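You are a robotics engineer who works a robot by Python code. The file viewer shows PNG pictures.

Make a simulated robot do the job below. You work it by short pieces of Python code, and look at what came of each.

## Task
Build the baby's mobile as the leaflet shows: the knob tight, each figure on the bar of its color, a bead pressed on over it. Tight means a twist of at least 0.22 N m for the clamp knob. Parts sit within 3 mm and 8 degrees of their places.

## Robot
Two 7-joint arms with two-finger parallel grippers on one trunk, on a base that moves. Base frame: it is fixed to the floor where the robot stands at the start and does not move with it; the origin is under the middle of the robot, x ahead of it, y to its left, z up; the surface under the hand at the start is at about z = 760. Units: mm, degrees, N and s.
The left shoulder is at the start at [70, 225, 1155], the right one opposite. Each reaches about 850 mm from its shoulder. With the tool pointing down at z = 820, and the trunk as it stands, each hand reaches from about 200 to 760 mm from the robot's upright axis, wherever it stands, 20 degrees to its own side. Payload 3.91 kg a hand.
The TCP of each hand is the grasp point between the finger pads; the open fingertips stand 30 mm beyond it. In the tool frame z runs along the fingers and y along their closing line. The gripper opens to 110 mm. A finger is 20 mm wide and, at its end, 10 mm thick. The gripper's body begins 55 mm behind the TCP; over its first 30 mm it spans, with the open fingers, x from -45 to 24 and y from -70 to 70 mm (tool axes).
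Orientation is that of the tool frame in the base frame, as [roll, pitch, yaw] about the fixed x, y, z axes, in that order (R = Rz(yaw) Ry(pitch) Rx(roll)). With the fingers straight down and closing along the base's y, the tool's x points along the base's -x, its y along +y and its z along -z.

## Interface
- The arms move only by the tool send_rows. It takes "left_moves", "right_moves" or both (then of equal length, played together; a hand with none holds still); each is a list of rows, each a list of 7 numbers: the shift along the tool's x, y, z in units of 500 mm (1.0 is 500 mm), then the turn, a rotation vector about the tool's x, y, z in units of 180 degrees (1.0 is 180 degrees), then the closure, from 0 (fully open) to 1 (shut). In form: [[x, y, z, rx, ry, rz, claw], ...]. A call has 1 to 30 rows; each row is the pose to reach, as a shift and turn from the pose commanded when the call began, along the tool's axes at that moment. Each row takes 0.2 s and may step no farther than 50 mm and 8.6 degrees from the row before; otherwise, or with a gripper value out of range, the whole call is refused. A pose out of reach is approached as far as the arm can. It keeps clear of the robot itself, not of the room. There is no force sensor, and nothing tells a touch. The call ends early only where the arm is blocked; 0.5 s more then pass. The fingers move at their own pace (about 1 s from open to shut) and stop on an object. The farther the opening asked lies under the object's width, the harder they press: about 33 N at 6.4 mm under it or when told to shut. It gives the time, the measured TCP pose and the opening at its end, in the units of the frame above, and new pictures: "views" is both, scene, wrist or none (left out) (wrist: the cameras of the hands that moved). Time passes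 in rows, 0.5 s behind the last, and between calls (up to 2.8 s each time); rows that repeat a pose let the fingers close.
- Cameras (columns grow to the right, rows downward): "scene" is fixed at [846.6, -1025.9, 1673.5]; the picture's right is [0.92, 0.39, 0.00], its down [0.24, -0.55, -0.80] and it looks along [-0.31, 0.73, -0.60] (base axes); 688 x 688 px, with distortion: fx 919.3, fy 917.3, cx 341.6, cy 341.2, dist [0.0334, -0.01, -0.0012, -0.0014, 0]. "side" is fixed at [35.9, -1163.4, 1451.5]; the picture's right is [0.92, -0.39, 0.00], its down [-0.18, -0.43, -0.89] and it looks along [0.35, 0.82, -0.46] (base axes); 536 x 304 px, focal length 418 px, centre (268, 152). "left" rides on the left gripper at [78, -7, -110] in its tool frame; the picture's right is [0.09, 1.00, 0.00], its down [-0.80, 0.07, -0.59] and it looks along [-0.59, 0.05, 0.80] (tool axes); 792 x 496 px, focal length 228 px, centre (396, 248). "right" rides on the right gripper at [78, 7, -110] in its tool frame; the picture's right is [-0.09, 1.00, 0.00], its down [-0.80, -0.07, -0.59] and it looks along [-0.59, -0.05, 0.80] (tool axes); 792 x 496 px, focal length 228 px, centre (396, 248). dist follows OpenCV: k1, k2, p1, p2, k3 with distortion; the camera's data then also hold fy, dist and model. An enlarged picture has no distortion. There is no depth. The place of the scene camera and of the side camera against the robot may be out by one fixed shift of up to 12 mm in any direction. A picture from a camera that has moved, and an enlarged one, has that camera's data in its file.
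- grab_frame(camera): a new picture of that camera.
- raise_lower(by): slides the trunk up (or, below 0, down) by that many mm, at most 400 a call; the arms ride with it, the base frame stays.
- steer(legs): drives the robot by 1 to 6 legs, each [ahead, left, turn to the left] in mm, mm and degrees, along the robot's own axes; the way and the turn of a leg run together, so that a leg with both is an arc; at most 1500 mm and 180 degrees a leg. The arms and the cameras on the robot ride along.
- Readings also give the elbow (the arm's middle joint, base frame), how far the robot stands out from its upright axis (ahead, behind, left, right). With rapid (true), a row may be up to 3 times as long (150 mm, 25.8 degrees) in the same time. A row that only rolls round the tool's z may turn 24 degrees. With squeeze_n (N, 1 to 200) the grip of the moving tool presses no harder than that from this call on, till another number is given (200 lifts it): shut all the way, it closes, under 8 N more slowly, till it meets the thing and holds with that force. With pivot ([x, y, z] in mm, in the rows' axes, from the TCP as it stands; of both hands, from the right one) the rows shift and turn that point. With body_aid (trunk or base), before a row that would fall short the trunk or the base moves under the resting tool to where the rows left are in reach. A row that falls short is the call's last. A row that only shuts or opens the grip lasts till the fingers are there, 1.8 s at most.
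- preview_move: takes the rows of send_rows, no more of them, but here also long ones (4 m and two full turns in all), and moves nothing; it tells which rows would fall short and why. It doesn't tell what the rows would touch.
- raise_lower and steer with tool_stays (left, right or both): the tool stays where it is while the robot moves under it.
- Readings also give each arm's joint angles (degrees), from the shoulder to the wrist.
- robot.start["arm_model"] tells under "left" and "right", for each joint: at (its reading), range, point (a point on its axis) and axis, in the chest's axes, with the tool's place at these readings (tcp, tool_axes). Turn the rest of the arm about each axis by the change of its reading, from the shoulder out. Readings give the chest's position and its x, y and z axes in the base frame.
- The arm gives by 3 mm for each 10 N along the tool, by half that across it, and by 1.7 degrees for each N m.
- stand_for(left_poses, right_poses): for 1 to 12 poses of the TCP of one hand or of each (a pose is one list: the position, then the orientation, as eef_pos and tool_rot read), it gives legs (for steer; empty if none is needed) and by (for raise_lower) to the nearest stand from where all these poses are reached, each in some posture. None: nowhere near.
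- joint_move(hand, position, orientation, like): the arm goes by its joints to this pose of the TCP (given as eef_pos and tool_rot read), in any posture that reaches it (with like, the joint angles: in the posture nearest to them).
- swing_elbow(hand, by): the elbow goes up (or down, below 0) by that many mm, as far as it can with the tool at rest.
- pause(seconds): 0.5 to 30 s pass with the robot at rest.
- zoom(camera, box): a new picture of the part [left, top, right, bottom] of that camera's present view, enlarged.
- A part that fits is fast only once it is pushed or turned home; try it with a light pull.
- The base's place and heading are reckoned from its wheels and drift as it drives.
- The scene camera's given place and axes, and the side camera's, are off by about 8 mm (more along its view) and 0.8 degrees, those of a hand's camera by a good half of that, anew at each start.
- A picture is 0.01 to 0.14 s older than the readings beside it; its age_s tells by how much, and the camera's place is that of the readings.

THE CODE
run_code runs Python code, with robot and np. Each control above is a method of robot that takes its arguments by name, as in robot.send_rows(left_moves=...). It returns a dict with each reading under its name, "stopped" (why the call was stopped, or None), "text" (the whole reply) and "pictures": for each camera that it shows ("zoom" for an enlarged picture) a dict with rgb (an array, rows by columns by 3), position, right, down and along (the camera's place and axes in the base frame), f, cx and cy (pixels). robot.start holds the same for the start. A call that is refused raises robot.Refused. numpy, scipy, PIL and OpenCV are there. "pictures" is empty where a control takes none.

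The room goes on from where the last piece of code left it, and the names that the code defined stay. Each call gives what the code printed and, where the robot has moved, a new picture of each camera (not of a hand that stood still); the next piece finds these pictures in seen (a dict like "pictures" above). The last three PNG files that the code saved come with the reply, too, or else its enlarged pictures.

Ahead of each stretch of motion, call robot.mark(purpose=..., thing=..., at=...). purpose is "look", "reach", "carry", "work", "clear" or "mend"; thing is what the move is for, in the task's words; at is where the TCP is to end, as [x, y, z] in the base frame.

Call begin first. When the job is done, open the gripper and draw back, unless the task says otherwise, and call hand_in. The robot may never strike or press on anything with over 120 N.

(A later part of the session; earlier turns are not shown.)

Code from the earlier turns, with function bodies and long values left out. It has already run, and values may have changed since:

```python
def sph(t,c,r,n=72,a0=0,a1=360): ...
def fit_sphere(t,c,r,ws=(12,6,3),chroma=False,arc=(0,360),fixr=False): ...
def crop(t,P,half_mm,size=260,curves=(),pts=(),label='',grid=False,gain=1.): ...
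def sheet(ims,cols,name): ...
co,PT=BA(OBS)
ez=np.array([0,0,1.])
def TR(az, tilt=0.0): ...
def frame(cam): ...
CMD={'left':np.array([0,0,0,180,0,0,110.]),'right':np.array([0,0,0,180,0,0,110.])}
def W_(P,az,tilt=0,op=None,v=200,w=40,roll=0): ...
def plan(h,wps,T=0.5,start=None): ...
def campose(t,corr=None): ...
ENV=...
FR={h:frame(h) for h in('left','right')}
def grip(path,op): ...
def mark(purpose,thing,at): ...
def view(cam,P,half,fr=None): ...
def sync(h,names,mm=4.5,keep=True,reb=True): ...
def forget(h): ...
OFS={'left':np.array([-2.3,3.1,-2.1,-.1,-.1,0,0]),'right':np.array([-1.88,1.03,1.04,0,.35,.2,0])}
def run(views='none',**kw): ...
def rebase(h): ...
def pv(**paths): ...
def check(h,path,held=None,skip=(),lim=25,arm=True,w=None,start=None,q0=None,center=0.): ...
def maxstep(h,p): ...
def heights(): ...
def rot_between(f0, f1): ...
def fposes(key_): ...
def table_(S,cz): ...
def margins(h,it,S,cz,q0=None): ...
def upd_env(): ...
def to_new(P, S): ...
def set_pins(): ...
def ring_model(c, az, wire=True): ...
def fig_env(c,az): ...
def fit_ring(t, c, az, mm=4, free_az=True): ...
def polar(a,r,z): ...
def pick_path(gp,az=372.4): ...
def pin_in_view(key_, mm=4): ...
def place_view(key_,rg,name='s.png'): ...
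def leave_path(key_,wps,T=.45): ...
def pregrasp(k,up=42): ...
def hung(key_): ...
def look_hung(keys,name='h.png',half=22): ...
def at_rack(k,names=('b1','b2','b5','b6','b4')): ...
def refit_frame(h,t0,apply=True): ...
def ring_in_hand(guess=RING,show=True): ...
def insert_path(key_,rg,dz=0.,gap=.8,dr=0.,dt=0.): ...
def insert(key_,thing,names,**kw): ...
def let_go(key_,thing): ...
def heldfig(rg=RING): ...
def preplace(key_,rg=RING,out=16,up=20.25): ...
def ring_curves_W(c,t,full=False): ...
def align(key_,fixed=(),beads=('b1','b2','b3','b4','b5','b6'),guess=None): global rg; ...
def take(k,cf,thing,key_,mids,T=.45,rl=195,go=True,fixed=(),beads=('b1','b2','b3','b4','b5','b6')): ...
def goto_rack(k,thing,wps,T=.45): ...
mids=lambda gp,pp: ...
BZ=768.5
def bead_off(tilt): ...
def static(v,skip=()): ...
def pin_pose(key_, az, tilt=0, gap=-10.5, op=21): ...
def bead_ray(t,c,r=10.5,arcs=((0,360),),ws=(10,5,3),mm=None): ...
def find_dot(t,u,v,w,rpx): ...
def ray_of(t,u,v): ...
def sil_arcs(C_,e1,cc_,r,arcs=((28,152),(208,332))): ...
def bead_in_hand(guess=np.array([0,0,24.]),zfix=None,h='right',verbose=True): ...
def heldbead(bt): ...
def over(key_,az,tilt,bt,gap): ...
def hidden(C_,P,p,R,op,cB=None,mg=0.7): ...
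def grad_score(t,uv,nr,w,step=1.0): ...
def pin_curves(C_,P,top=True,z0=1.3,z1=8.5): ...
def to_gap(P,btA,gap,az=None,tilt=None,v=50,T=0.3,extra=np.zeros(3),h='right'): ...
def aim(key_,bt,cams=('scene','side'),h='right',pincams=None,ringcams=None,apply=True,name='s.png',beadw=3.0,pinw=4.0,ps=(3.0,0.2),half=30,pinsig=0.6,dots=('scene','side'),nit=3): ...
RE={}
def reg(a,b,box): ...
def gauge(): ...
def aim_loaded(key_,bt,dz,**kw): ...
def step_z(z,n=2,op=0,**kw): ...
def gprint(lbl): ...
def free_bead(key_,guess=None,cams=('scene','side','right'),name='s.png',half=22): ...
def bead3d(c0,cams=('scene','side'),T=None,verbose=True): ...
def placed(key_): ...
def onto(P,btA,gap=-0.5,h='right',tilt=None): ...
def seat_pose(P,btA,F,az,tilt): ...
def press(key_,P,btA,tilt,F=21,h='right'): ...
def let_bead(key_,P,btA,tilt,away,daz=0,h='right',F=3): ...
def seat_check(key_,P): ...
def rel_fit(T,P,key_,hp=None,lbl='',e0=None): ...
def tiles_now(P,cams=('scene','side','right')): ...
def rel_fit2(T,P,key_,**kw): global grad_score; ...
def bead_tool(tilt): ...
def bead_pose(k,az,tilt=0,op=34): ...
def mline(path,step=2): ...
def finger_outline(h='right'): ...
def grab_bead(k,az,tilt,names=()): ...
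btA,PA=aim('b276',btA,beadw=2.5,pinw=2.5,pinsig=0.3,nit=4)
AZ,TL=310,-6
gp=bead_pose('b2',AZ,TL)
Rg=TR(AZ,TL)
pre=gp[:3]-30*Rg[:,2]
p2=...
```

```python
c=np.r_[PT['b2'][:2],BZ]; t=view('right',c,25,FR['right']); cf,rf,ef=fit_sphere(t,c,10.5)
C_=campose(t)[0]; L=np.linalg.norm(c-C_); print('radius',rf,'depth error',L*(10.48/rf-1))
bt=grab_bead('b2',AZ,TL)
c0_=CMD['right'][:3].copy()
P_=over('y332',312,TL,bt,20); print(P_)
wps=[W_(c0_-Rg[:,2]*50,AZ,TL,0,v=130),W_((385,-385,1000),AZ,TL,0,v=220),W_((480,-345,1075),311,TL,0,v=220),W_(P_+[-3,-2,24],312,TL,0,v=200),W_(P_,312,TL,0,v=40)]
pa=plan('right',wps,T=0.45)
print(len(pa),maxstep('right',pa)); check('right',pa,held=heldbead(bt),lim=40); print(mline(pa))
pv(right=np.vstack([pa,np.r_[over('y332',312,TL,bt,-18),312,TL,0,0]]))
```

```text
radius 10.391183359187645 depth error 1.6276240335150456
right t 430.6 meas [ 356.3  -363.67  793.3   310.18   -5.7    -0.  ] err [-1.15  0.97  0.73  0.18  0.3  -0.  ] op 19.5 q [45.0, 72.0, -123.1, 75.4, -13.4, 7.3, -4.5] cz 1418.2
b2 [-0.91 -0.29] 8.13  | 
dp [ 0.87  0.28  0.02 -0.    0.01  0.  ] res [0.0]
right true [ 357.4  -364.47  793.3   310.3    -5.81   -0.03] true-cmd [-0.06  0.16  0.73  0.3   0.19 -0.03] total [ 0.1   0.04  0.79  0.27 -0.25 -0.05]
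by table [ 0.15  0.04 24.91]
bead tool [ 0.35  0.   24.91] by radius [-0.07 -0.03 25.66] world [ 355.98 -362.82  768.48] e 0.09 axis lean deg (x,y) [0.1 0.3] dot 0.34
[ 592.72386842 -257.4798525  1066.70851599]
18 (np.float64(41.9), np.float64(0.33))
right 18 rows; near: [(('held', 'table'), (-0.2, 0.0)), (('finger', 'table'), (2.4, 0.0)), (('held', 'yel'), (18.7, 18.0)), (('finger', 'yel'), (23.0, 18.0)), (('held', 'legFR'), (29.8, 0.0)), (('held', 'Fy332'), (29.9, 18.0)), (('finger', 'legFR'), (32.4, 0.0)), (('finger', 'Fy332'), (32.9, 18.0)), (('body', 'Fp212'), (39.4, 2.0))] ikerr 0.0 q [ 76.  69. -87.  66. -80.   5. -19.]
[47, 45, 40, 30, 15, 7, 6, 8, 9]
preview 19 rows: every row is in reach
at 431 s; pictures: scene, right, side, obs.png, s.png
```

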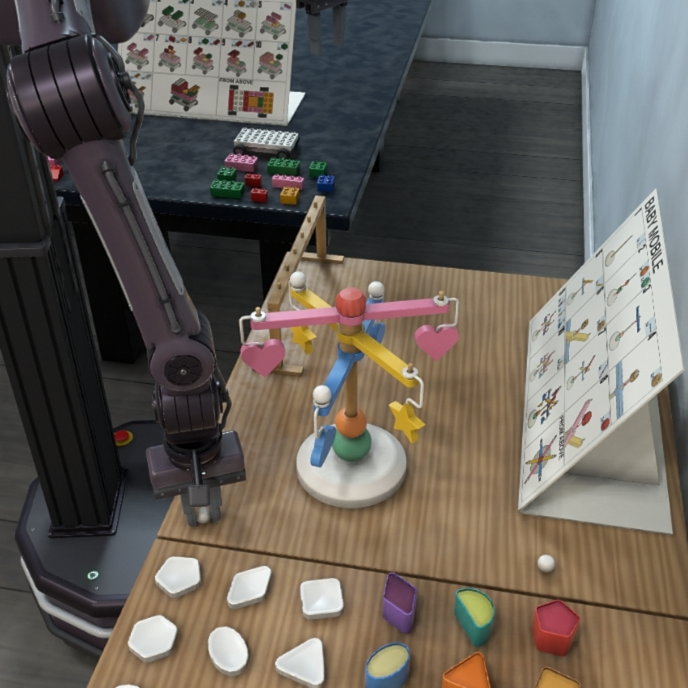

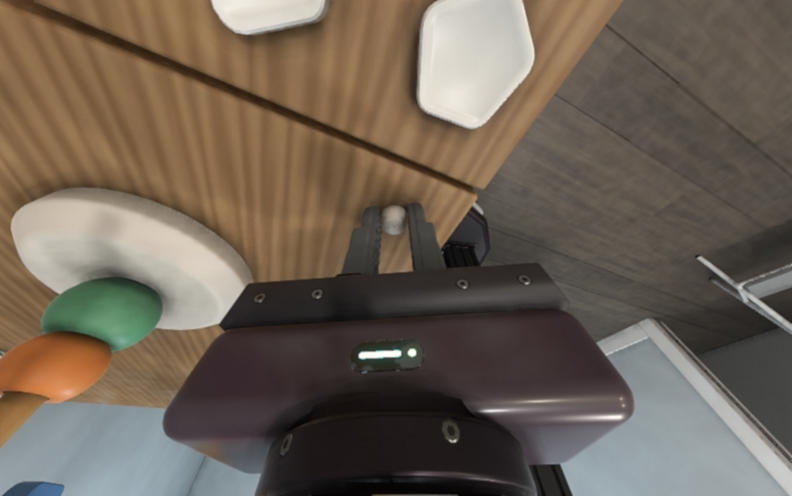

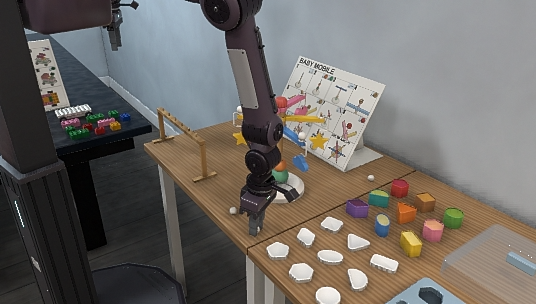

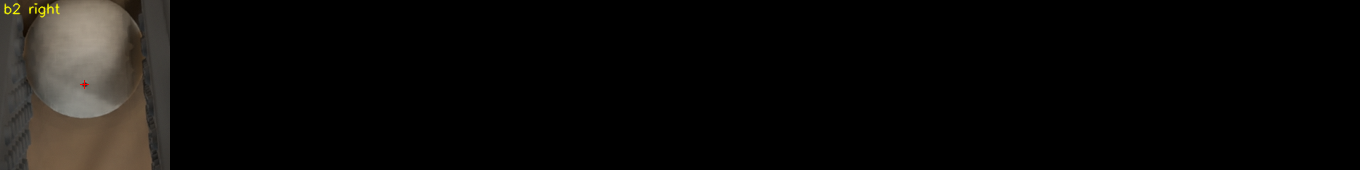

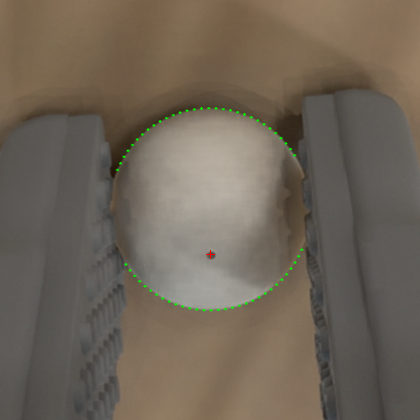

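```python
bt,_=bead_in_hand(bt,zfix=25.3)
P_=over('y332',312,TL,bt,19)
wps=[W_(c0_-Rg[:,2]*50,AZ,TL,0,v=130),W_((385,-385,990),AZ,TL,0,v=220),W_((480,-350,1062),311,TL+2,0,v=220),W_(P_+[-3,-2,22],312,TL,0,v=200),W_(P_,312,TL,0,v=40)]
pa=plan('right',wps,T=0.45)
check('right',pa,held=heldbead(bt),lim=40)
mark('carry','bead',over('y332',312,TL,bt,-10))
run(right=pa)
btA,PA=aim('y332',bt,cams=('scene',),pincams=('right','scene','side'),ringcams=('right','scene','side'),beadw=4,pinw=4.5,pinsig=0.9,apply=False)
```

```text
bead tool [ 0.13 -0.02 25.3 ] by radius [-0.07 -0.04 25.67] world [ 355.83 -362.61  768.11] e 0.09 axis lean deg (x,y) [0.  0.4] dot 0.34
right 17 rows; near: [(('held', 'table'), (-0.6, 0.0)), (('finger', 'table'), (2.4, 0.0)), (('held', 'yel'), (17.7, 17.0)), (('finger', 'yel'), (22.5, 17.0)), (('held', 'Fy332'), (28.9, 17.0)), (('held', 'legFR'), (29.4, 0.0)), (('finger', 'Fy332'), (32.3, 17.0)), (('finger', 'legFR'), (32.4, 0.0)), (('finger', 'Bb276'), (34.5, 9.3)), (('held', 'Bb276'), (36.7, 9.7)), (('body', 'Fp212'), (39.3, 2.0))] ikerr 0.0 q [ 76.  69. -88.  66. -80.   6. -19.]
right t 434.4 meas [ 593.16 -257.85 1064.58  311.58   -5.7    -0.  ] err [ 0.28 -0.17 -1.5  -0.42  0.3  -0.  ] op 19.5 q [83.0, 70.2, -97.7, 68.5, -77.2, 8.5, -16.8] cz 1416.9
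bead tool [ 0.19 -0.05 25.3 ] by radius [-0.19 -0.08 25.97] world [ 592.76 -257.22 1040.03] e 0.22 axis lean deg (x,y) [-0.2  0.2] dot 0.43
scene bead [-1.3  2.5] 2.1 | right ring [0. 2.] 2.1 | scene ring [-1.3  0.6] 1.9 | side ring [0.5 0. ] 1.2 | 
res [('scene', 'bead', 37, 0.11), ('right', 'pin', 42, 0.12), ('scene', 'pin', 60, 0.17), ('side', 'pin', 46, 0.34), ('right', 'ring', 35, 0.07), ('scene', 'ring', 43, 0.11), ('side', 'ring', 29, 0.14)] dots [('scene', np.float64(0.32), array([0.07, 0.13]))]
x [ 2.27 -0.13 -0.13  0.05  0.01 -0.01 -0.97 -1.56  0.   -0.08 -0.21 -0.03] bead-pin [ 0.87 -1.47 26.35] +- [0.29 0.43 0.52] pin [ 590.24 -257.36 1013.62]
at 434 s; pictures: scene, right, side, s.png
```

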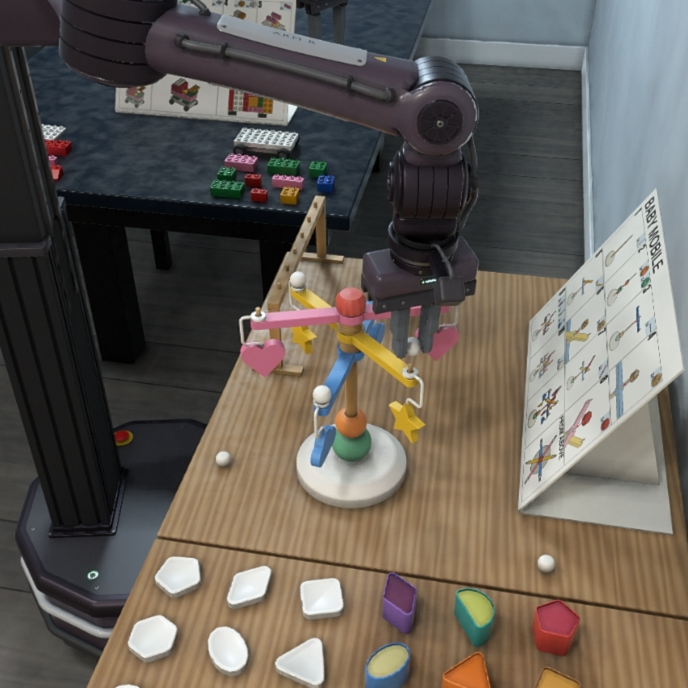

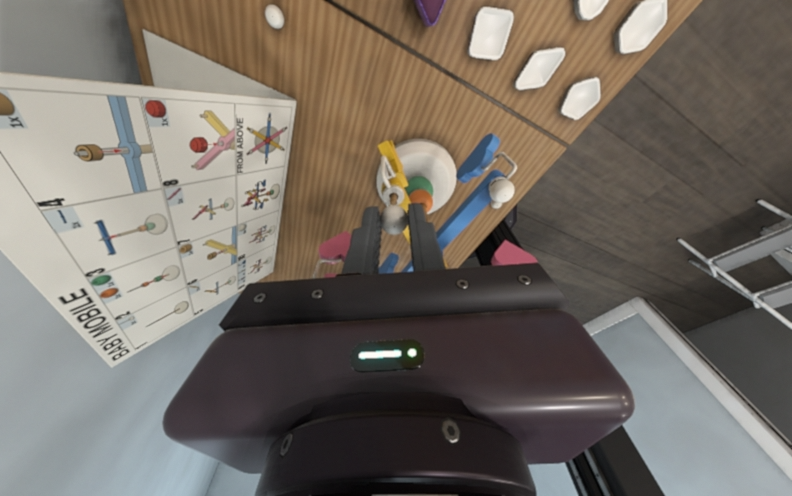

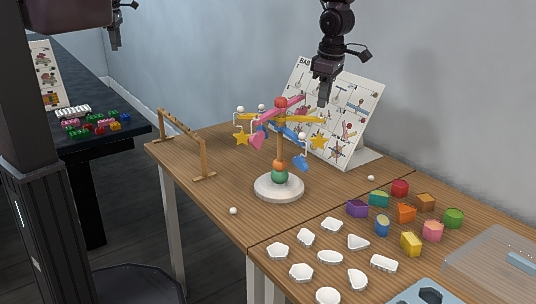

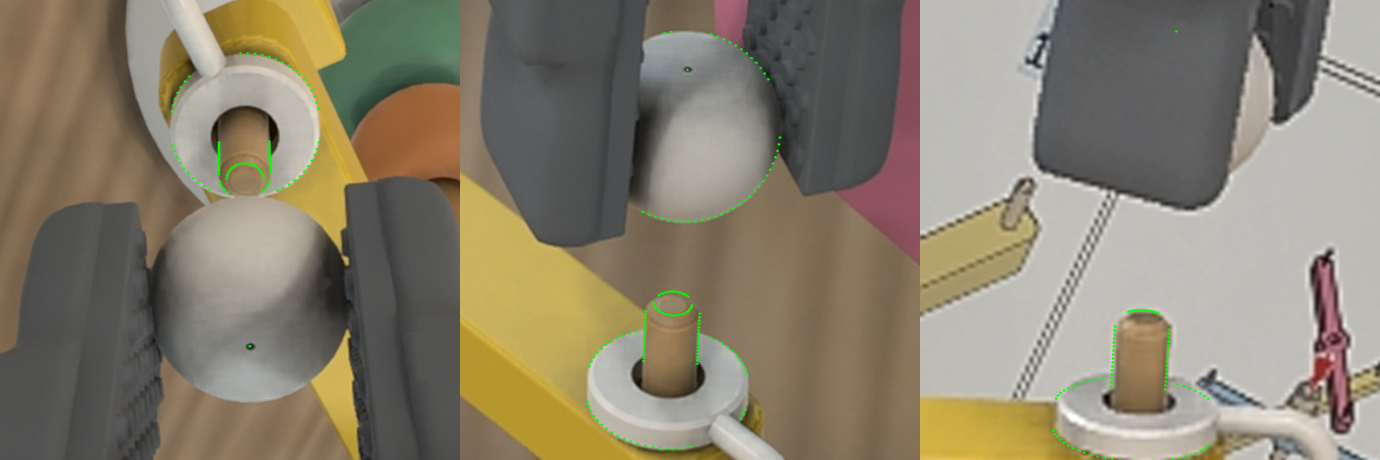

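```python
PT['y332']=PA.copy(); rebase('right')
btA,PA=aim('y332',btA,beadw=1.2,pinw=1.2,nit=4)
RE['y332']=aim.ring; PT['y332']=PA.copy()
pa=onto(PA,btA,0.5,tilt=TL); print(len(pa))
run(right=pa)
btA,PA=aim('y332',btA,pincams=('scene','side'),beadw=2.5,pinw=2.5,pinsig=0.3,nit=4)
```

```text
right true [ 592.62 -260.64 1065.17  311.89   -5.76    0.08] true-cmd [-0.26 -2.95 -0.91 -0.11  0.24  0.08] total [-0.15 -2.91 -0.11  0.16 -0.01  0.03]
bead tool [ 0.19 -0.04 25.3 ] by radius [-0.18 -0.08 25.96] world [ 592.76 -257.22 1040.03] e 0.22 axis lean deg (x,y) [-0.2  0.2] dot 0.43
scene bead [0. 0.] 1.6 | side bead [ 0.5 -0.9] 1.3 | right ring [0.1 0.3] 1.5 | scene ring [-0.4 -0.2] 1.6 | side ring [ 0.5 -0.9] 1.1 | 
res [('scene', 'bead', 37, 0.14), ('side', 'bead', 22, 0.49), ('right', 'pin', 42, 0.14), ('scene', 'pin', 61, 0.23), ('side', 'pin', 46, 0.23), ('right', 'ring', 35, 0.11), ('scene', 'ring', 43, 0.11), ('side', 'ring', 29, 0.09)] dots [('scene', np.float64(0.33), array([0.11, 0.07]))]
x [ 2.65 -0.44 -1.27 -0.01 -0.03 -0.03 -0.06 -0.37 -0.1   0.04 -0.12 -0.1 ] bead-pin [ 1.25 -2.   27.13] +- [0.23 0.35 0.41] pin [ 590.19 -257.73 1013.66]
right true [ 592.92 -261.52 1065.9   311.88   -5.82    0.12] true-cmd [ 0.29 -0.89  0.74 -0.   -0.06  0.04] total [ 0.14 -3.79  0.62  0.16 -0.07  0.07]
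4
right t 435.4 meas [ 591.76 -255.45 1046.38  311.78   -5.7    -0.  ] err [ 0.    4.1  -0.89 -0.1   0.3  -0.  ] op 19.5 q [80.6, 69.2, -98.0, 67.8, -74.5, 8.7, -16.4] cz 1416.9
bead tool [ 0.24 -0.03 25.21] by radius [-0.16 -0.07 25.94] world [ 591.64 -253.99 1021.03] e 0.2 axis lean deg (x,y) [-0.2  0.2] dot 0.43
scene bead [ 0.  -0.4] 1.8 | side bead [-0.5 -0.5] 1.5 | right ring [ 0.1 -0.3] 1.8 | scene ring [ 0.2 -0.2] 1.5 | side ring [ 0.  -0.9] 1.1 | 
res [('scene', 'bead', 38, 0.13), ('side', 'bead', 22, 0.25), ('scene', 'pin', 18, 0.15), ('side', 'pin', 12, 0.22), ('right', 'ring', 28, 0.05), ('scene', 'ring', 36, 0.07), ('side', 'ring', 29, 0.04)] dots [('scene', np.float64(0.34), array([0.08, 0.03]))]
x [ 3.24 -0.59 -2.47 -0.01 -0.   -0.01  0.13 -0.1  -0.09  0.01 -0.12 -0.12] bead-pin [0.03 0.22 8.91] +- [0.18 0.27 0.37] pin [ 590.32 -257.83 1013.67]
right true [ 591.82 -259.38 1047.61  311.96   -5.9     0.12] true-cmd [0.06 0.17 0.34 0.07 0.1  0.12] total [ 0.2  -3.62  0.97  0.23  0.03  0.19]
at 435 s; pictures: scene, right, side, s.png
```

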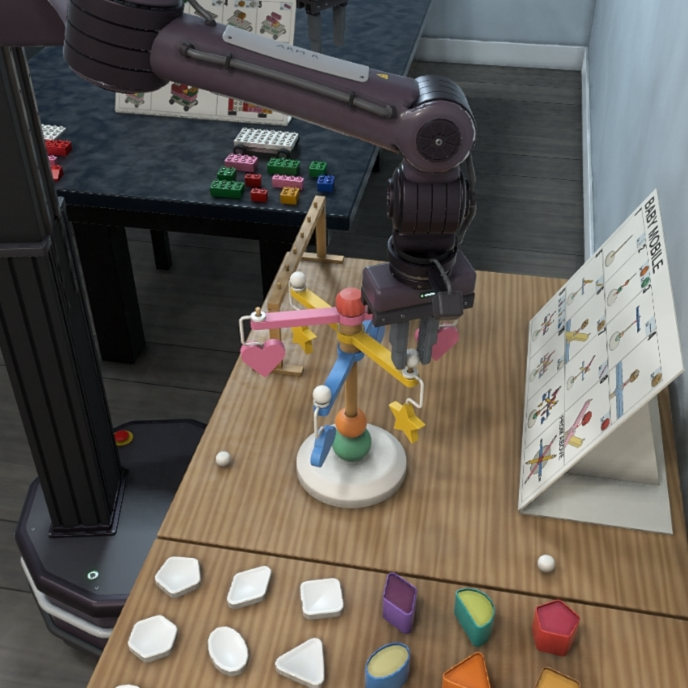

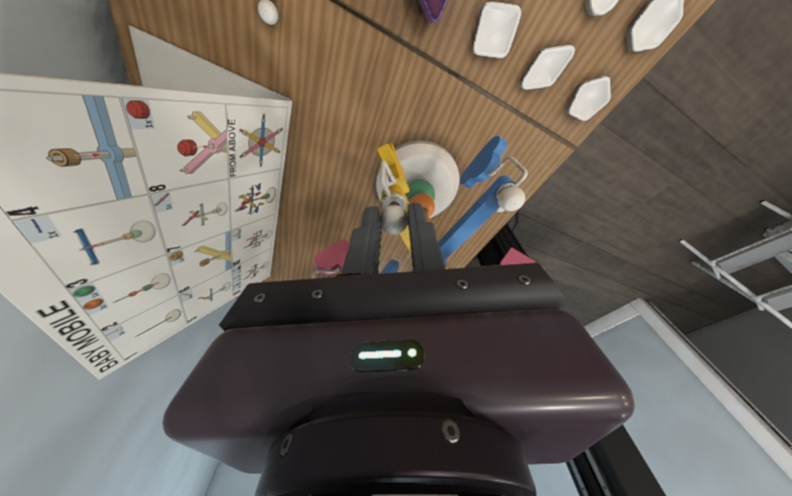

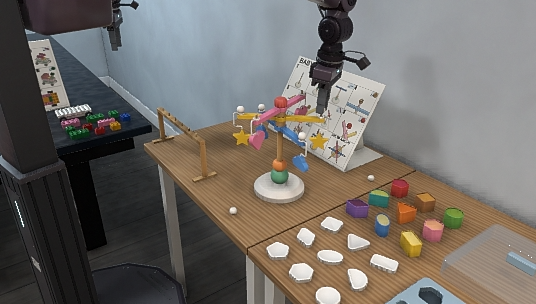

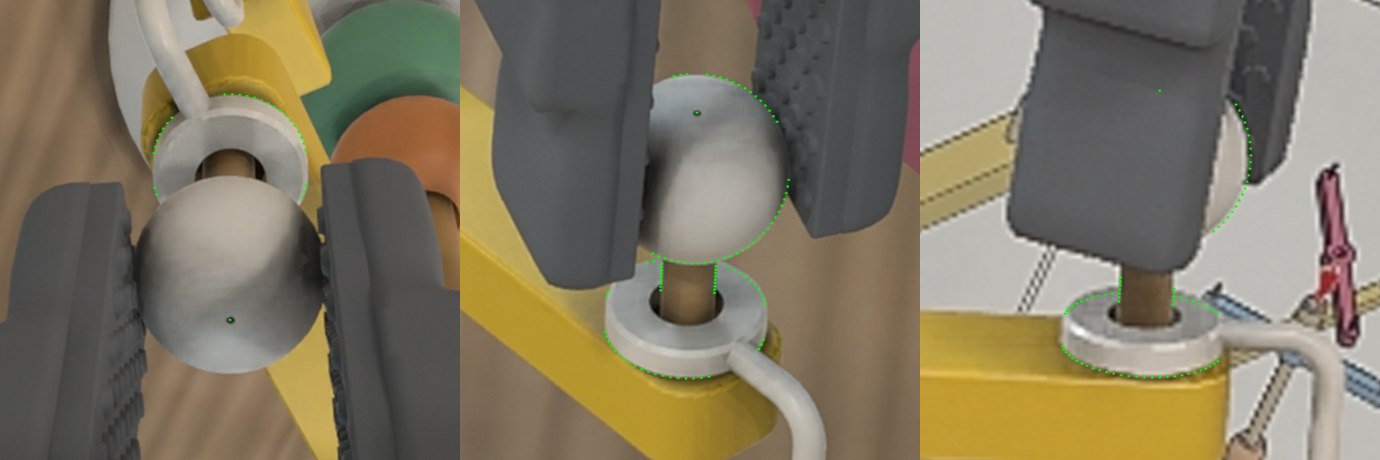

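```python
press('y332',PA,btA,TL)
b=let_bead('y332',PA,btA,TL,(-10,-14,4),daz=3)
rel_fit2(tiles_now(PT['y332']),PT['y332']+[0,0,-0.3],'y332',lbl='now'); sheet(rel_fit.ims,3,'s.png')
```

```text
5 rows
right t 436.8 meas [ 593.16 -254.75 1034.78  311.58   -6.1     0.3 ] err [ 1.52  4.6   5.52 -0.38 -0.1   0.3 ] op 19.5 q [78.8, 67.7, -98.2, 65.4, -72.7, 9.7, -17.1] cz 1417.4
bead tool [ 0.2  -0.01 25.14] by radius [-0.13 -0.04 25.72] world [ 591.67 -253.23 1009.84] e 0.18 axis lean deg (x,y) [ 1.2 -0.1] dot 0.43
right t 438.9 meas [ 582.66 -269.55 1075.18  314.48   -6.3     0.1 ] err [ 0.13  4.79 -0.66 -0.48 -0.3   0.1 ] op 33.4 q [83.3, 73.1, -96.3, 71.1, -79.2, 8.0, -20.2] cz 1417.8
bead [ 591.02 -256.43 1012.  ] dots ['scene', 'side']
y332 bead - pin [ 0.7   1.41 -1.67] ring dz,dlat (scene, side) [array([ 0.43, -1.23]), array([ 0.41, -0.01])]
now y332 bead-ring [0.03 0.21 9.15] +- [0.09 0.15 0.18] bead-pin [ 0.86  0.9  -1.09] cost 8.3
at 439 s; pictures: scene, right, side, press.png, seat.png, s.png
```

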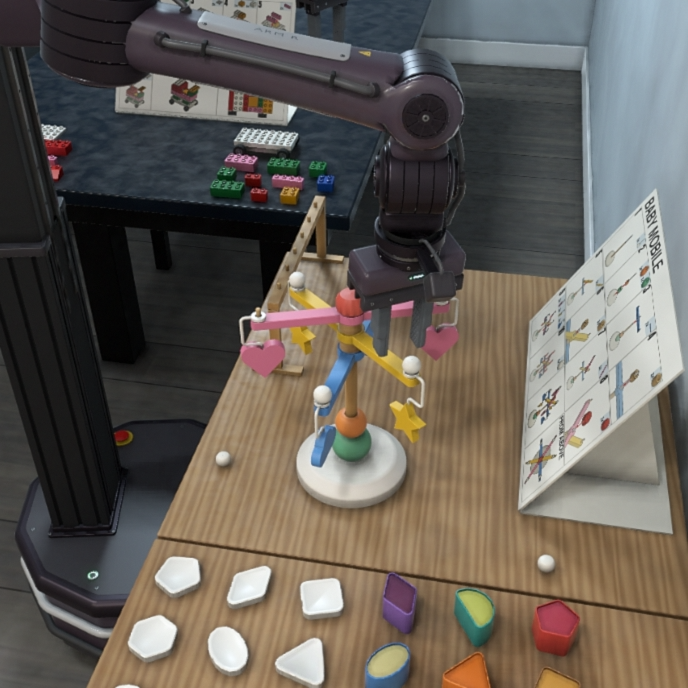

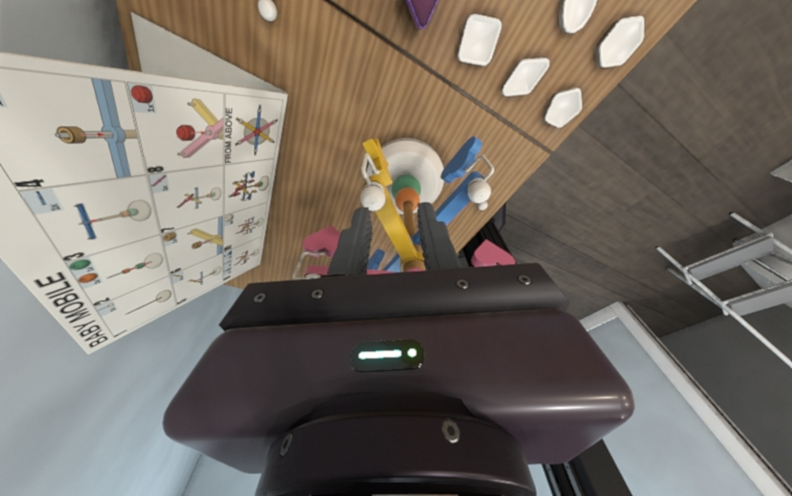

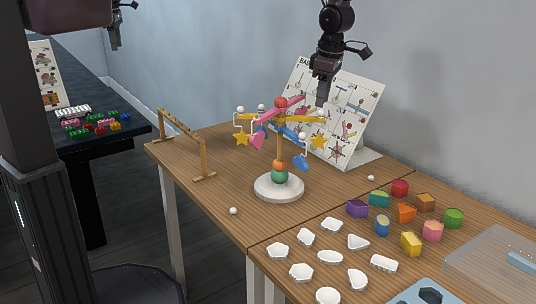

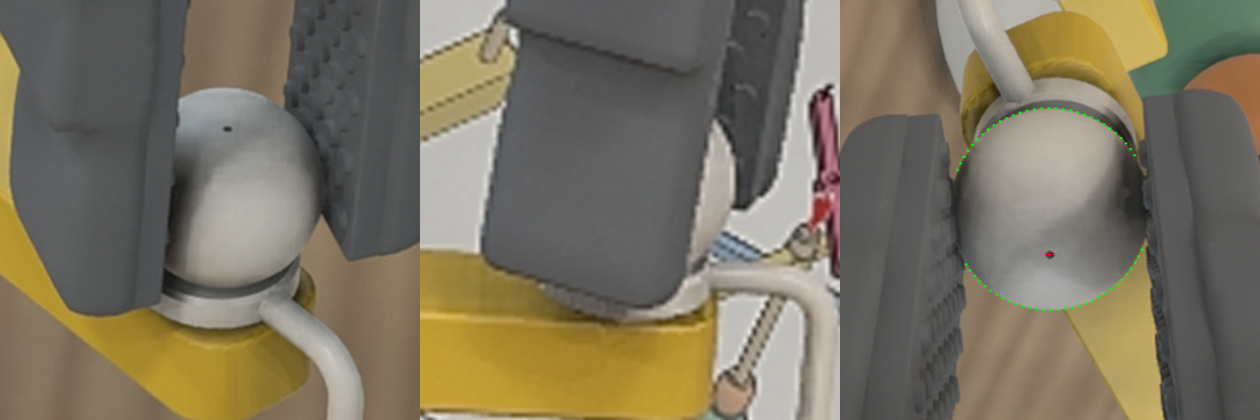

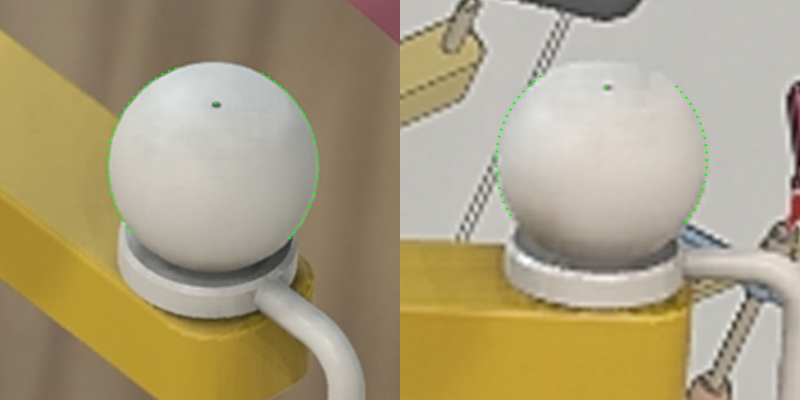

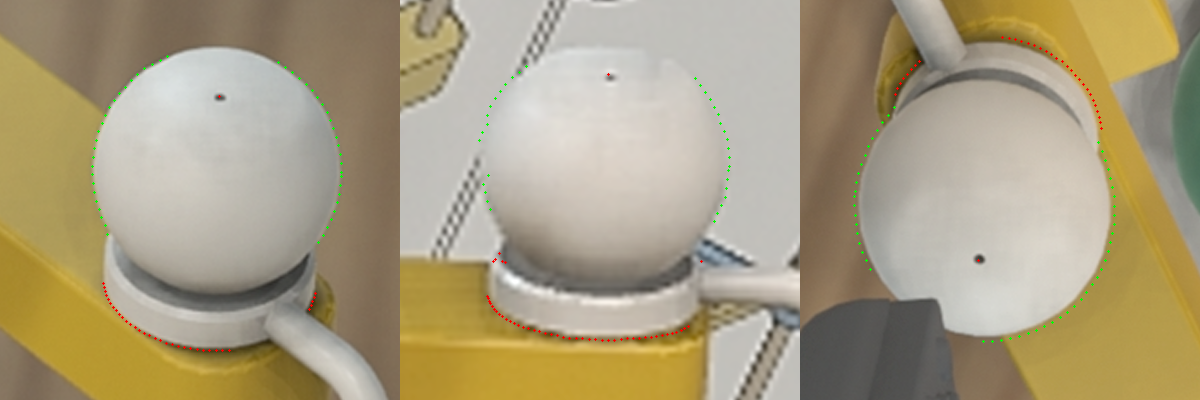

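```python
for az in (330,350,370,392,410):
    for tl in (15,22,30):
        v=bead_pose('b1',az,tl); print(az,tl,static(v,skip=('b1',)),'| p32',static(np.r_[over('p32',az,tl,bead_tool(tl),-10),az,tl,0,20],skip=('Fp32','pink')))
for az in (200,212,240):
    for tl in (-12,-18):
        v=bead_pose('b1',az,tl); print(az,tl,static(v,skip=('b1',)),'| p32',static(np.r_[over('p32',az,tl,bead_tool(tl),-10),az,tl,0,20],skip=('Fp32','pink')))
```

```text
330 15 (45, -25, [(-0.0, 'cam', 'Fp212')]) | p32 (13, -5, [(62.0, 'body', 'knob')])
330 22 (42, -28, [(1.0, 'cam', 'Fp212')]) | p32 (13, -1, [(57.0, 'body', 'knob')])
330 30 (37, -32, [(13.0, 'cam', 'Fp212')]) | p32 (12, 3, [(50.0, 'body', 'knob')])
350 15 (44, -49, [(-6.0, 'cam', 'Fp212')]) | p32 (18, -28, [(64.0, 'body', 'knob')])
350 22 (43, -55, [(-3.0, 'cam', 'Fp212')]) | p32 (21, -27, [(57.0, 'body', 'knob')])
350 30 (41, -64, [(14.0, 'cam', 'Fp212')]) | p32 (26, -27, [(49.0, 'body', 'knob')])
370 15 (44, -71, [(-6.0, 'cam', 'Fp212')]) | p32 (22, -51, [(59.0, 'body', 'knob')])
370 22 (44, -77, [(-4.0, 'cam', 'Fp212')]) | p32 (29, -52, [(50.0, 'body', 'knob')])
370 30 (43, -83, [(12.0, 'cam', 'Fp212')]) | p32 (37, -56, [(40.0, 'body', 'knob')])
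392 15 (44, -93, [(6.0, 'cam', 'Fp212')]) | p32 (26, -76, [(61.0, 'body', 'knob')])
392 22 (44, -96, [(6.0, 'cam', 'Fp212')]) | p32 (34, -78, [(52.0, 'body', 'knob')])
392 30 (44, -99, [(7.0, 'cam', 'Fp212')]) | p32 (40, -82, [(41.0, 'body', 'knob')])
410 15 (44, -110, [(15.0, 'cam', 'Fp212')]) | p32 (26, -96, [(59.0, 'body', 'knob')])
410 22 (44, -112, [(15.0, 'cam', 'Fp212')]) | p32 (35, -98, [(50.0, 'body', 'knob')])
410 30 (44, -112, [(15.0, 'cam', 'Fp212')]) | p32 (45, -100, [(39.0, 'body', 'knob')])
200 -12 (49, 99, [(28.0, 'body', 'Fp212')]) | p32 (19, 115, [(74.0, 'finger', 'knob')])
200 -18 (48, 95, [(43.0, 'body', 'Fp212')]) | p32 (26, 115, [(72.0, 'body', 'knob')])
212 -12 (49, 87, [(26.0, 'body', 'Fp212')]) | p32 (21, 102, [(77.0, 'finger', 'knob')])
212 -18 (48, 83, [(39.0, 'body', 'Fp212')]) | p32 (28, 101, [(73.0, 'body', 'knob')])
240 -12 (49, 60, [(17.0, 'body', 'Fp212')]) | p32 (21, 72, [(68.0, 'finger', 'knob')])
240 -18 (48, 58, [(31.0, 'body', 'Fp212')]) | p32 (27, 70, [(66.0, 'body', 'knob')])
at 439 s; pictures: none, as the robot has not moved
```

```python
AZ,TL=238,-19
gp=bead_pose('b1',AZ,TL); Rg=TR(AZ,TL); pre=gp[:3]-30*Rg[:,2]
p2=plan('right',[W_((480,-352,1065),296,-9,34,v=220),W_((350,-372,1000),268,-15,34,v=220),W_((300,-318,900),245,-19,34,v=190),W_(gp[:3]-62*Rg[:,2]+[-3,-3,0],AZ,TL,34,v=150),W_(pre,AZ,TL,34,v=55)],T=0.45)
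print(len(p2),maxstep('right',p2))
check('right',np.vstack([p2,gp]),lim=50); print(mline(p2))
pv(right=np.vstack([p2,gp]))
```

```text
17 (np.float64(43.1), np.float64(7.98))
right 18 rows; near: [(('finger', 'table'), (0.8, 18.0)), (('finger', 'b1'), (6.4, 18.0)), (('finger', 'By332'), (22.9, 1.3)), (('body', 'Fp212'), (27.1, 17.3)), (('finger', 'yel'), (30.4, 1.0)), (('finger', 'Bb276'), (36.7, 4.3)), (('j6', 'Fp212'), (39.2, 18.0)), (('finger', 'Fy332'), (40.8, 1.3)), (('finger', 'blue'), (46.0, 4.3))] ikerr 0.0 q [  51.   67. -145.   87.   19.   -7.   74.]
[8, 9, 19, 34, 30, 37, 44, 46, 46]
preview 18 rows: every row is in reach
at 439 s; pictures: scene, side
```

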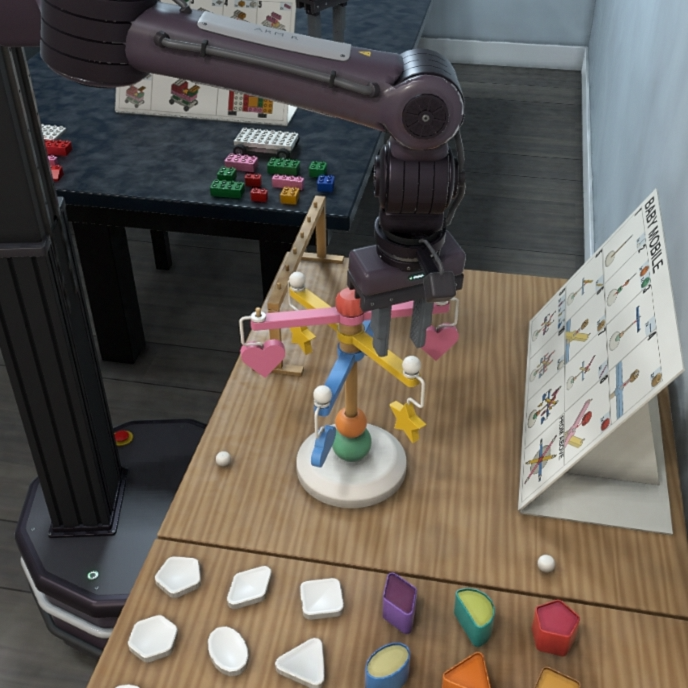

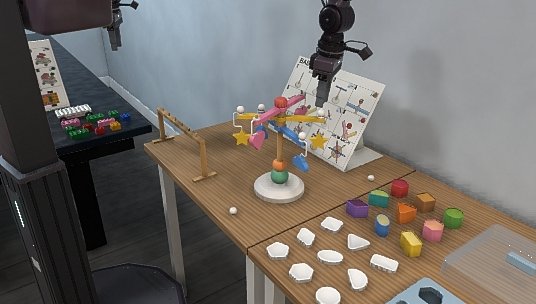

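```python
def bead_tool(tilt):
    a=abs(tilt)
    return np.array([-np.sign(tilt)*np.interp(a,[12,19,35,45],[0,2.6,4.3,5.0]),0,np.interp(a,[0,12,19,35,45],[23.8,24.6,24.9,25.3,25.3])])
gp=bead_pose('b1',AZ,TL); pre=gp[:3]-30*Rg[:,2]
p2=plan('right',[W_((480,-352,1065),296,-9,34,v=220),W_((350,-372,1000),268,-15,34,v=220),W_((300,-318,900),245,-19,34,v=190),W_(gp[:3]-62*Rg[:,2]+[-3,-3,0],AZ,TL,34,v=150),W_(pre,AZ,TL,34,v=55)],T=0.45)
mark('reach','bead',gp[:3]); run(right=p2)
forget('right')
sync('right',['b1'],mm=6)
c=np.r_[PT['b1'][:2],BZ]; t=view('right',c,25,FR['right']); cf,rf,ef=fit_sphere(t,c,10.5)
C_=campose(t)[0]; L=np.linalg.norm(c-C_); print('radius',rf,'depth error',L*(10.48/rf-1))
ims=[crop(t,c,30,size=460,curves=[sph(t,c,10.5)],pts=[PT['b1']],gain=1.4)]
for cam in ('scene','side'):
    t=view(cam,c+[-8,-10,22],50,None); ims.append(crop(t,c+[-8,-10,22],42,size=460,curves=finger_outline()+[sph(t,c,10.5,30)],gain=1.4))
sheet(ims,3,'s.png')
```

```text
right t 443.0 meas [ 320.44 -273.65  821.1   237.58  -19.     -0.31] err [-0.48  3.94 -0.15 -0.42  0.   -0.31] op 33.4 q [43.4, 76.6, -128.7, 93.9, 12.3, -5.8, 65.1] cz 1419.6
b1 [1.87 0.23] 9.0  | 
dp [-1.8  -0.22 -0.05  0.   -0.02 -0.  ] res [0.0]
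right true [ 323.02 -273.49  819.85  237.64  -19.13   -0.18] true-cmd [ 2.11  4.11 -1.41 -0.36 -0.13 -0.18] total [ 2.3   0.49 -0.44 -0.13 -0.1   0.01]
radius 10.32394883580153 depth error 2.8220583255067737
at 443 s; pictures: scene, right, side, obs.png, s.png
```

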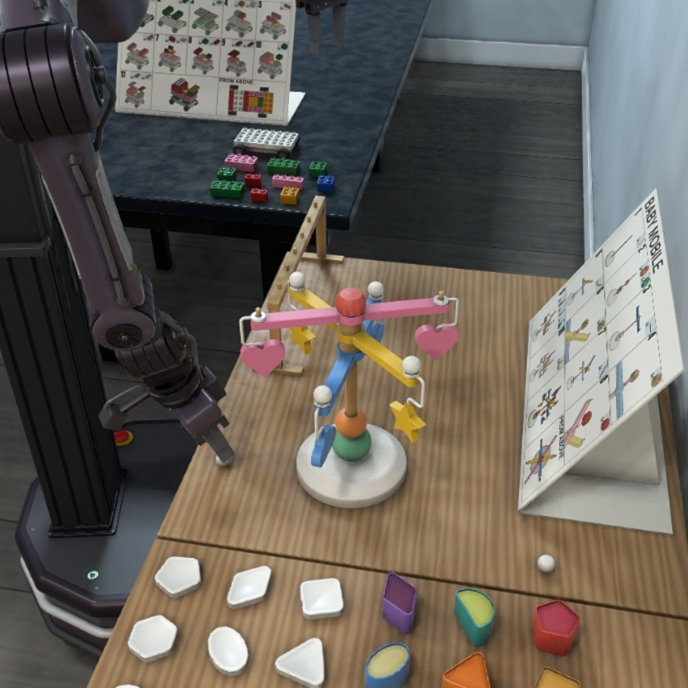

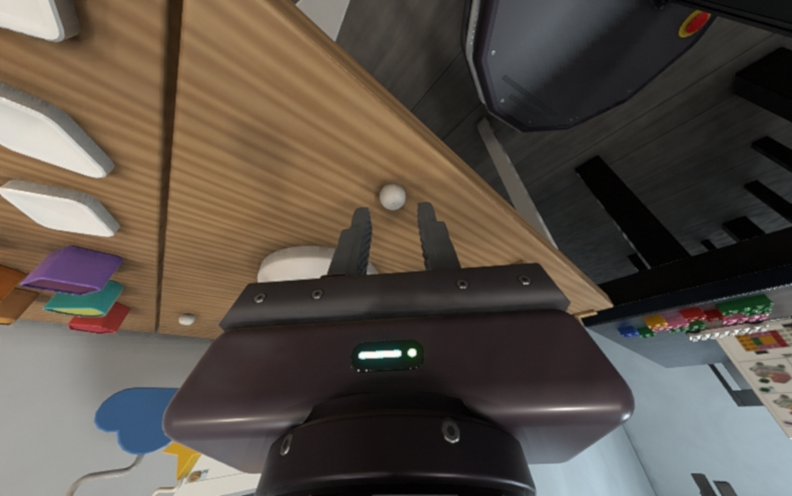

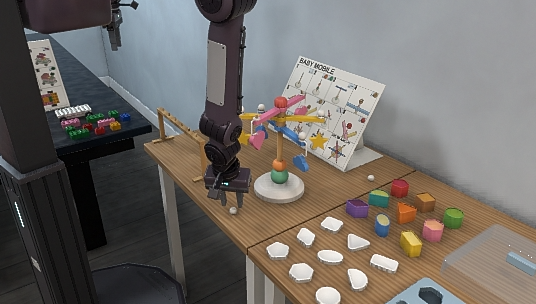

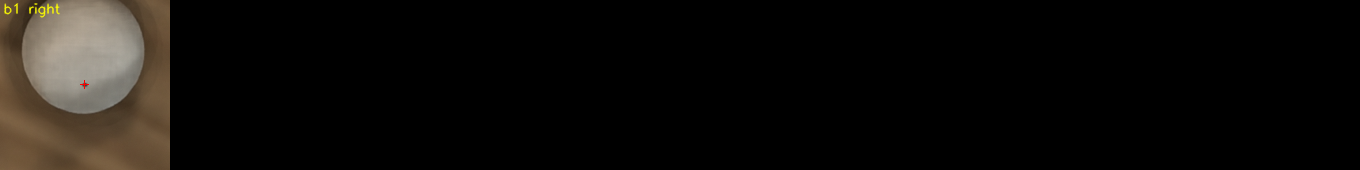

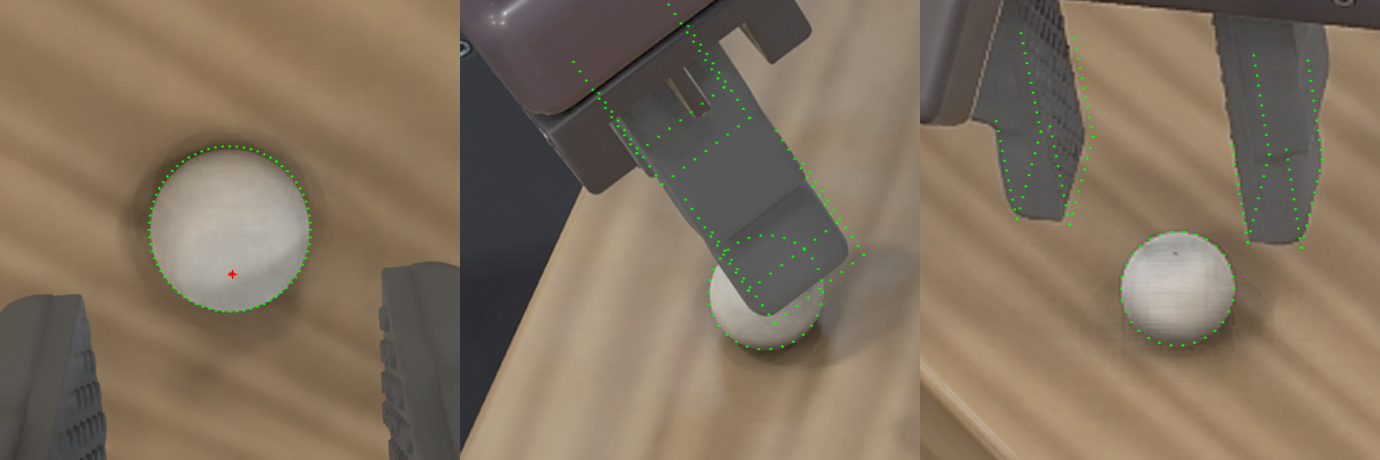

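```python
ray=(c-C_)/L
CMD['right'][:3]-=2.0*ray; OFS['right'][:3]-=2.0*ray
def grab_bead(k,az,tilt):
    gp=bead_pose(k,az,tilt)
    pa=grip(plan('right',[W_(gp[:3],az,tilt,34,v=70)],T=0.3),0)
    run(right=pa)
    forget('right'); FR['right']=frame('right')
    bt,ax=bead_in_hand(bead_tool(tilt),zfix=bead_tool(tilt)[2]+0.3)
    ENV.pop(k,None); sheet([bead_in_hand.im],1,'s.png')
    return bt
bt=grab_bead('b1',AZ,TL)
c0_=CMD['right'][:3].copy()
P_=over('p32',243,TL,bt,18); print(P_)
wps=[W_(c0_-Rg[:,2]*55+[-4,-2,0],AZ,TL,0,v=130),W_((292,-280,980),AZ,TL,0,v=220),W_((330,-250,1105),239,TL,0,v=220),W_((480,-190,1122),241,TL,0,v=230),W_(P_+[-3,-1,24],243,TL,0,v=200),W_(P_,243,TL,0,v=40)]
pa=plan('right',wps,T=0.45)
print(len(pa),maxstep('right',pa)); check('right',pa,held=heldbead(bt),lim=45); print(mline(pa))
pv(right=np.vstack([pa,np.r_[over('p32',243,TL,bt,-18),243,TL,0,0]]))
```

```text
right t 444.8 meas [ 324.43 -268.36  792.7   238.28  -18.8    -0.01] err [-1.66  0.96 -0.19  0.28  0.2  -0.01] op 18.9 q [36.9, 71.1, -123.6, 87.4, 13.0, -5.4, 66.5] cz 1420.0
bead tool [ 0.85 -0.02 25.2 ] by radius [ 0.81 -0.03 25.28] world [ 329.95 -261.02  767.64] e 0.17 axis lean deg (x,y) [0.  0.5] dot 0.33
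[ 584.59790724 -152.98226932 1092.00487435]
20 (np.float64(45.6), np.float64(0.71))
right 20 rows; near: [(('held', 'table'), (-1.0, 0.0)), (('finger', 'table'), (1.3, 0.0)), (('held', 'pink'), (15.4, 20.0)), (('finger', 'pink'), (19.7, 20.0)), (('held', 'Fp32'), (26.8, 20.0)), (('body', 'Fp212'), (27.6, 1.7)), (('finger', 'Fp32'), (29.3, 20.0)), (('held', 'knob'), (35.0, 13.3)), (('finger', 'knob'), (36.2, 12.7)), (('j6', 'Fp212'), (39.0, 0.0)), (('finger', 'Fp212'), (41.3, 8.7))] ikerr 0.0 q [ 55.  75. -62.  89. -67.   0.  64.]
[48, 45, 29, 15, 6, 11, 22, 21, 22, 24]
preview 21 rows: every row is in reach
at 445 s; pictures: scene, right, side, s.png
```

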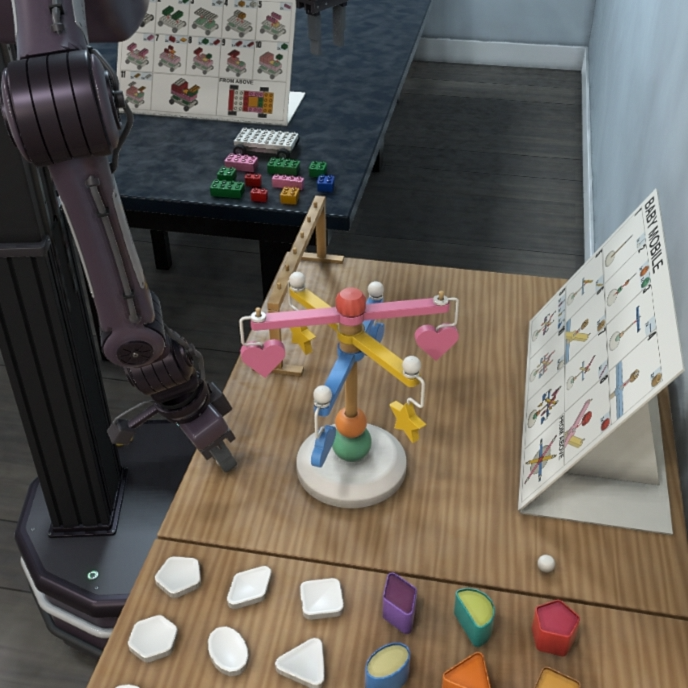

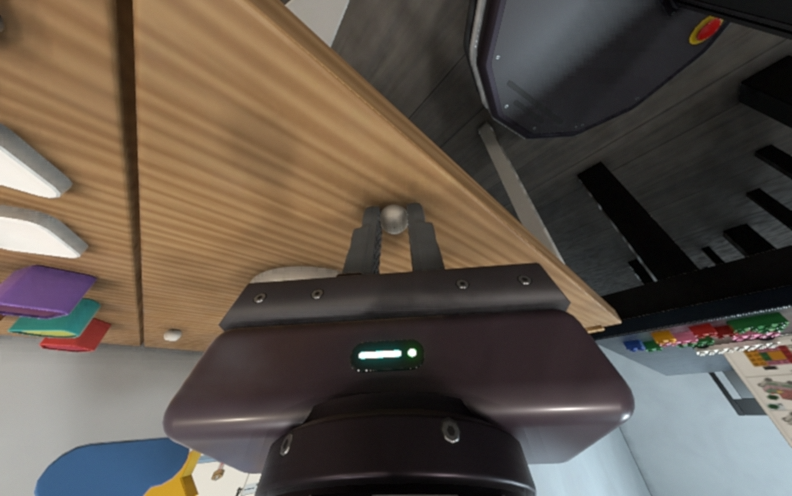

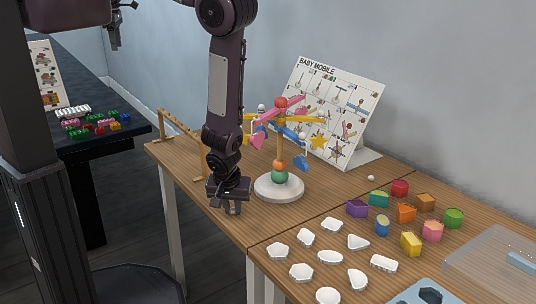

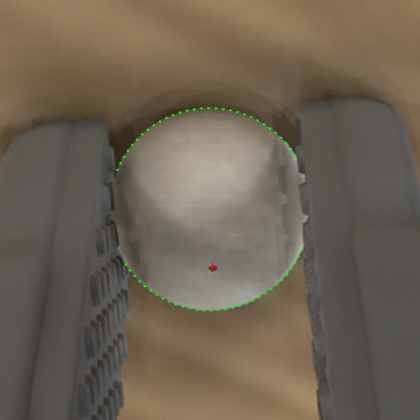

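```python
wps=[W_(c0_-Rg[:,2]*55+[-4,-3,0],AZ,TL,0,v=130),W_((305,-320,970),AZ,TL,0,v=220),W_((365,-335,1085),239,TL,0,v=220),W_((490,-235,1122),241,TL,0,v=230),W_(P_+[-3,-3,24],243,TL,0,v=200),W_(P_,243,TL,0,v=40)]
pa=plan('right',wps,T=0.45)
print(len(pa),maxstep('right',pa)); check('right',pa,held=heldbead(bt),lim=45); ml=mline(pa); print(ml)
```

```text
20 (np.float64(45.7), np.float64(0.64))
right 20 rows; near: [(('held', 'table'), (-1.0, 0.0)), (('finger', 'table'), (1.3, 0.0)), (('held', 'pink'), (15.4, 20.0)), (('finger', 'pink'), (19.7, 20.0)), (('held', 'Fp32'), (26.8, 20.0)), (('body', 'Fp212'), (27.7, 1.7)), (('finger', 'Fp32'), (29.3, 20.0)), (('finger', 'Fp212'), (34.4, 9.7)), (('held', 'knob'), (34.4, 13.3)), (('finger', 'knob'), (36.7, 13.3)), (('held', 'Fp212'), (37.5, 9.7)), (('j6', 'Fp212'), (39.0, 0.0))] ikerr 0.0 q [ 53.  75. -59.  89. -68.  -1.  63.]
[48, 45, 32, 23, 19, 24, 22, 20, 22, 24]
at 445 s; pictures: none, as the robot has not moved
```

```python
mark('carry','bead',over('p32',243,TL,bt,-10))
run(right=pa)
btA,PA=aim('p32',bt,beadw=4.5,pinw=5,pinsig=0.9,apply=False)
```

```text
right t 449.3 meas [ 584.5  -152.35 1089.58  243.08  -19.3    -0.11] err [-0.1   0.63 -2.42  0.08 -0.3  -0.11] op 18.9 q [50.0, 75.7, -56.1, 90.8, -67.4, -0.8, 63.4] cz 1420.6
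bead tool [ 0.94 -0.04 25.2 ] by radius [ 0.43 -0.08 26.11] world [ 587.88 -145.47 1066.03] e 0.25 axis lean deg (x,y) [0.2 0.6] dot 0.3
scene bead [-1.6  2. ] 2.2 | side bead [0. 2.] 1.5 | right ring [0.6 2.3] 2.5 | scene ring [-0.4  0. ] 1.4 | side ring [ 1.5 -0.5] 1.2 | 
res [('scene', 'bead', 31, 0.2), ('side', 'bead', 18, 0.07), ('right', 'pin', 52, 0.06), ('scene', 'pin', 66, 0.17), ('side', 'pin', 46, 0.24), ('right', 'ring', 35, 0.02), ('scene', 'ring', 46, 0.21), ('side', 'ring', 33, 0.15)] dots [('side', np.float64(0.25), array([0.24, 0.17]))]
x [-0.88 -0.9  -3.28  0.01 -0.04 -0.04 -0.33  0.48 -0.08 -0.17  0.06 -0.58] bead-pin [-0.62 -2.89 25.61] +- [0.19 0.32 0.31] pin [ 587.65 -145.92 1041.53]
at 449 s; pictures: scene, right, side, s.png
```

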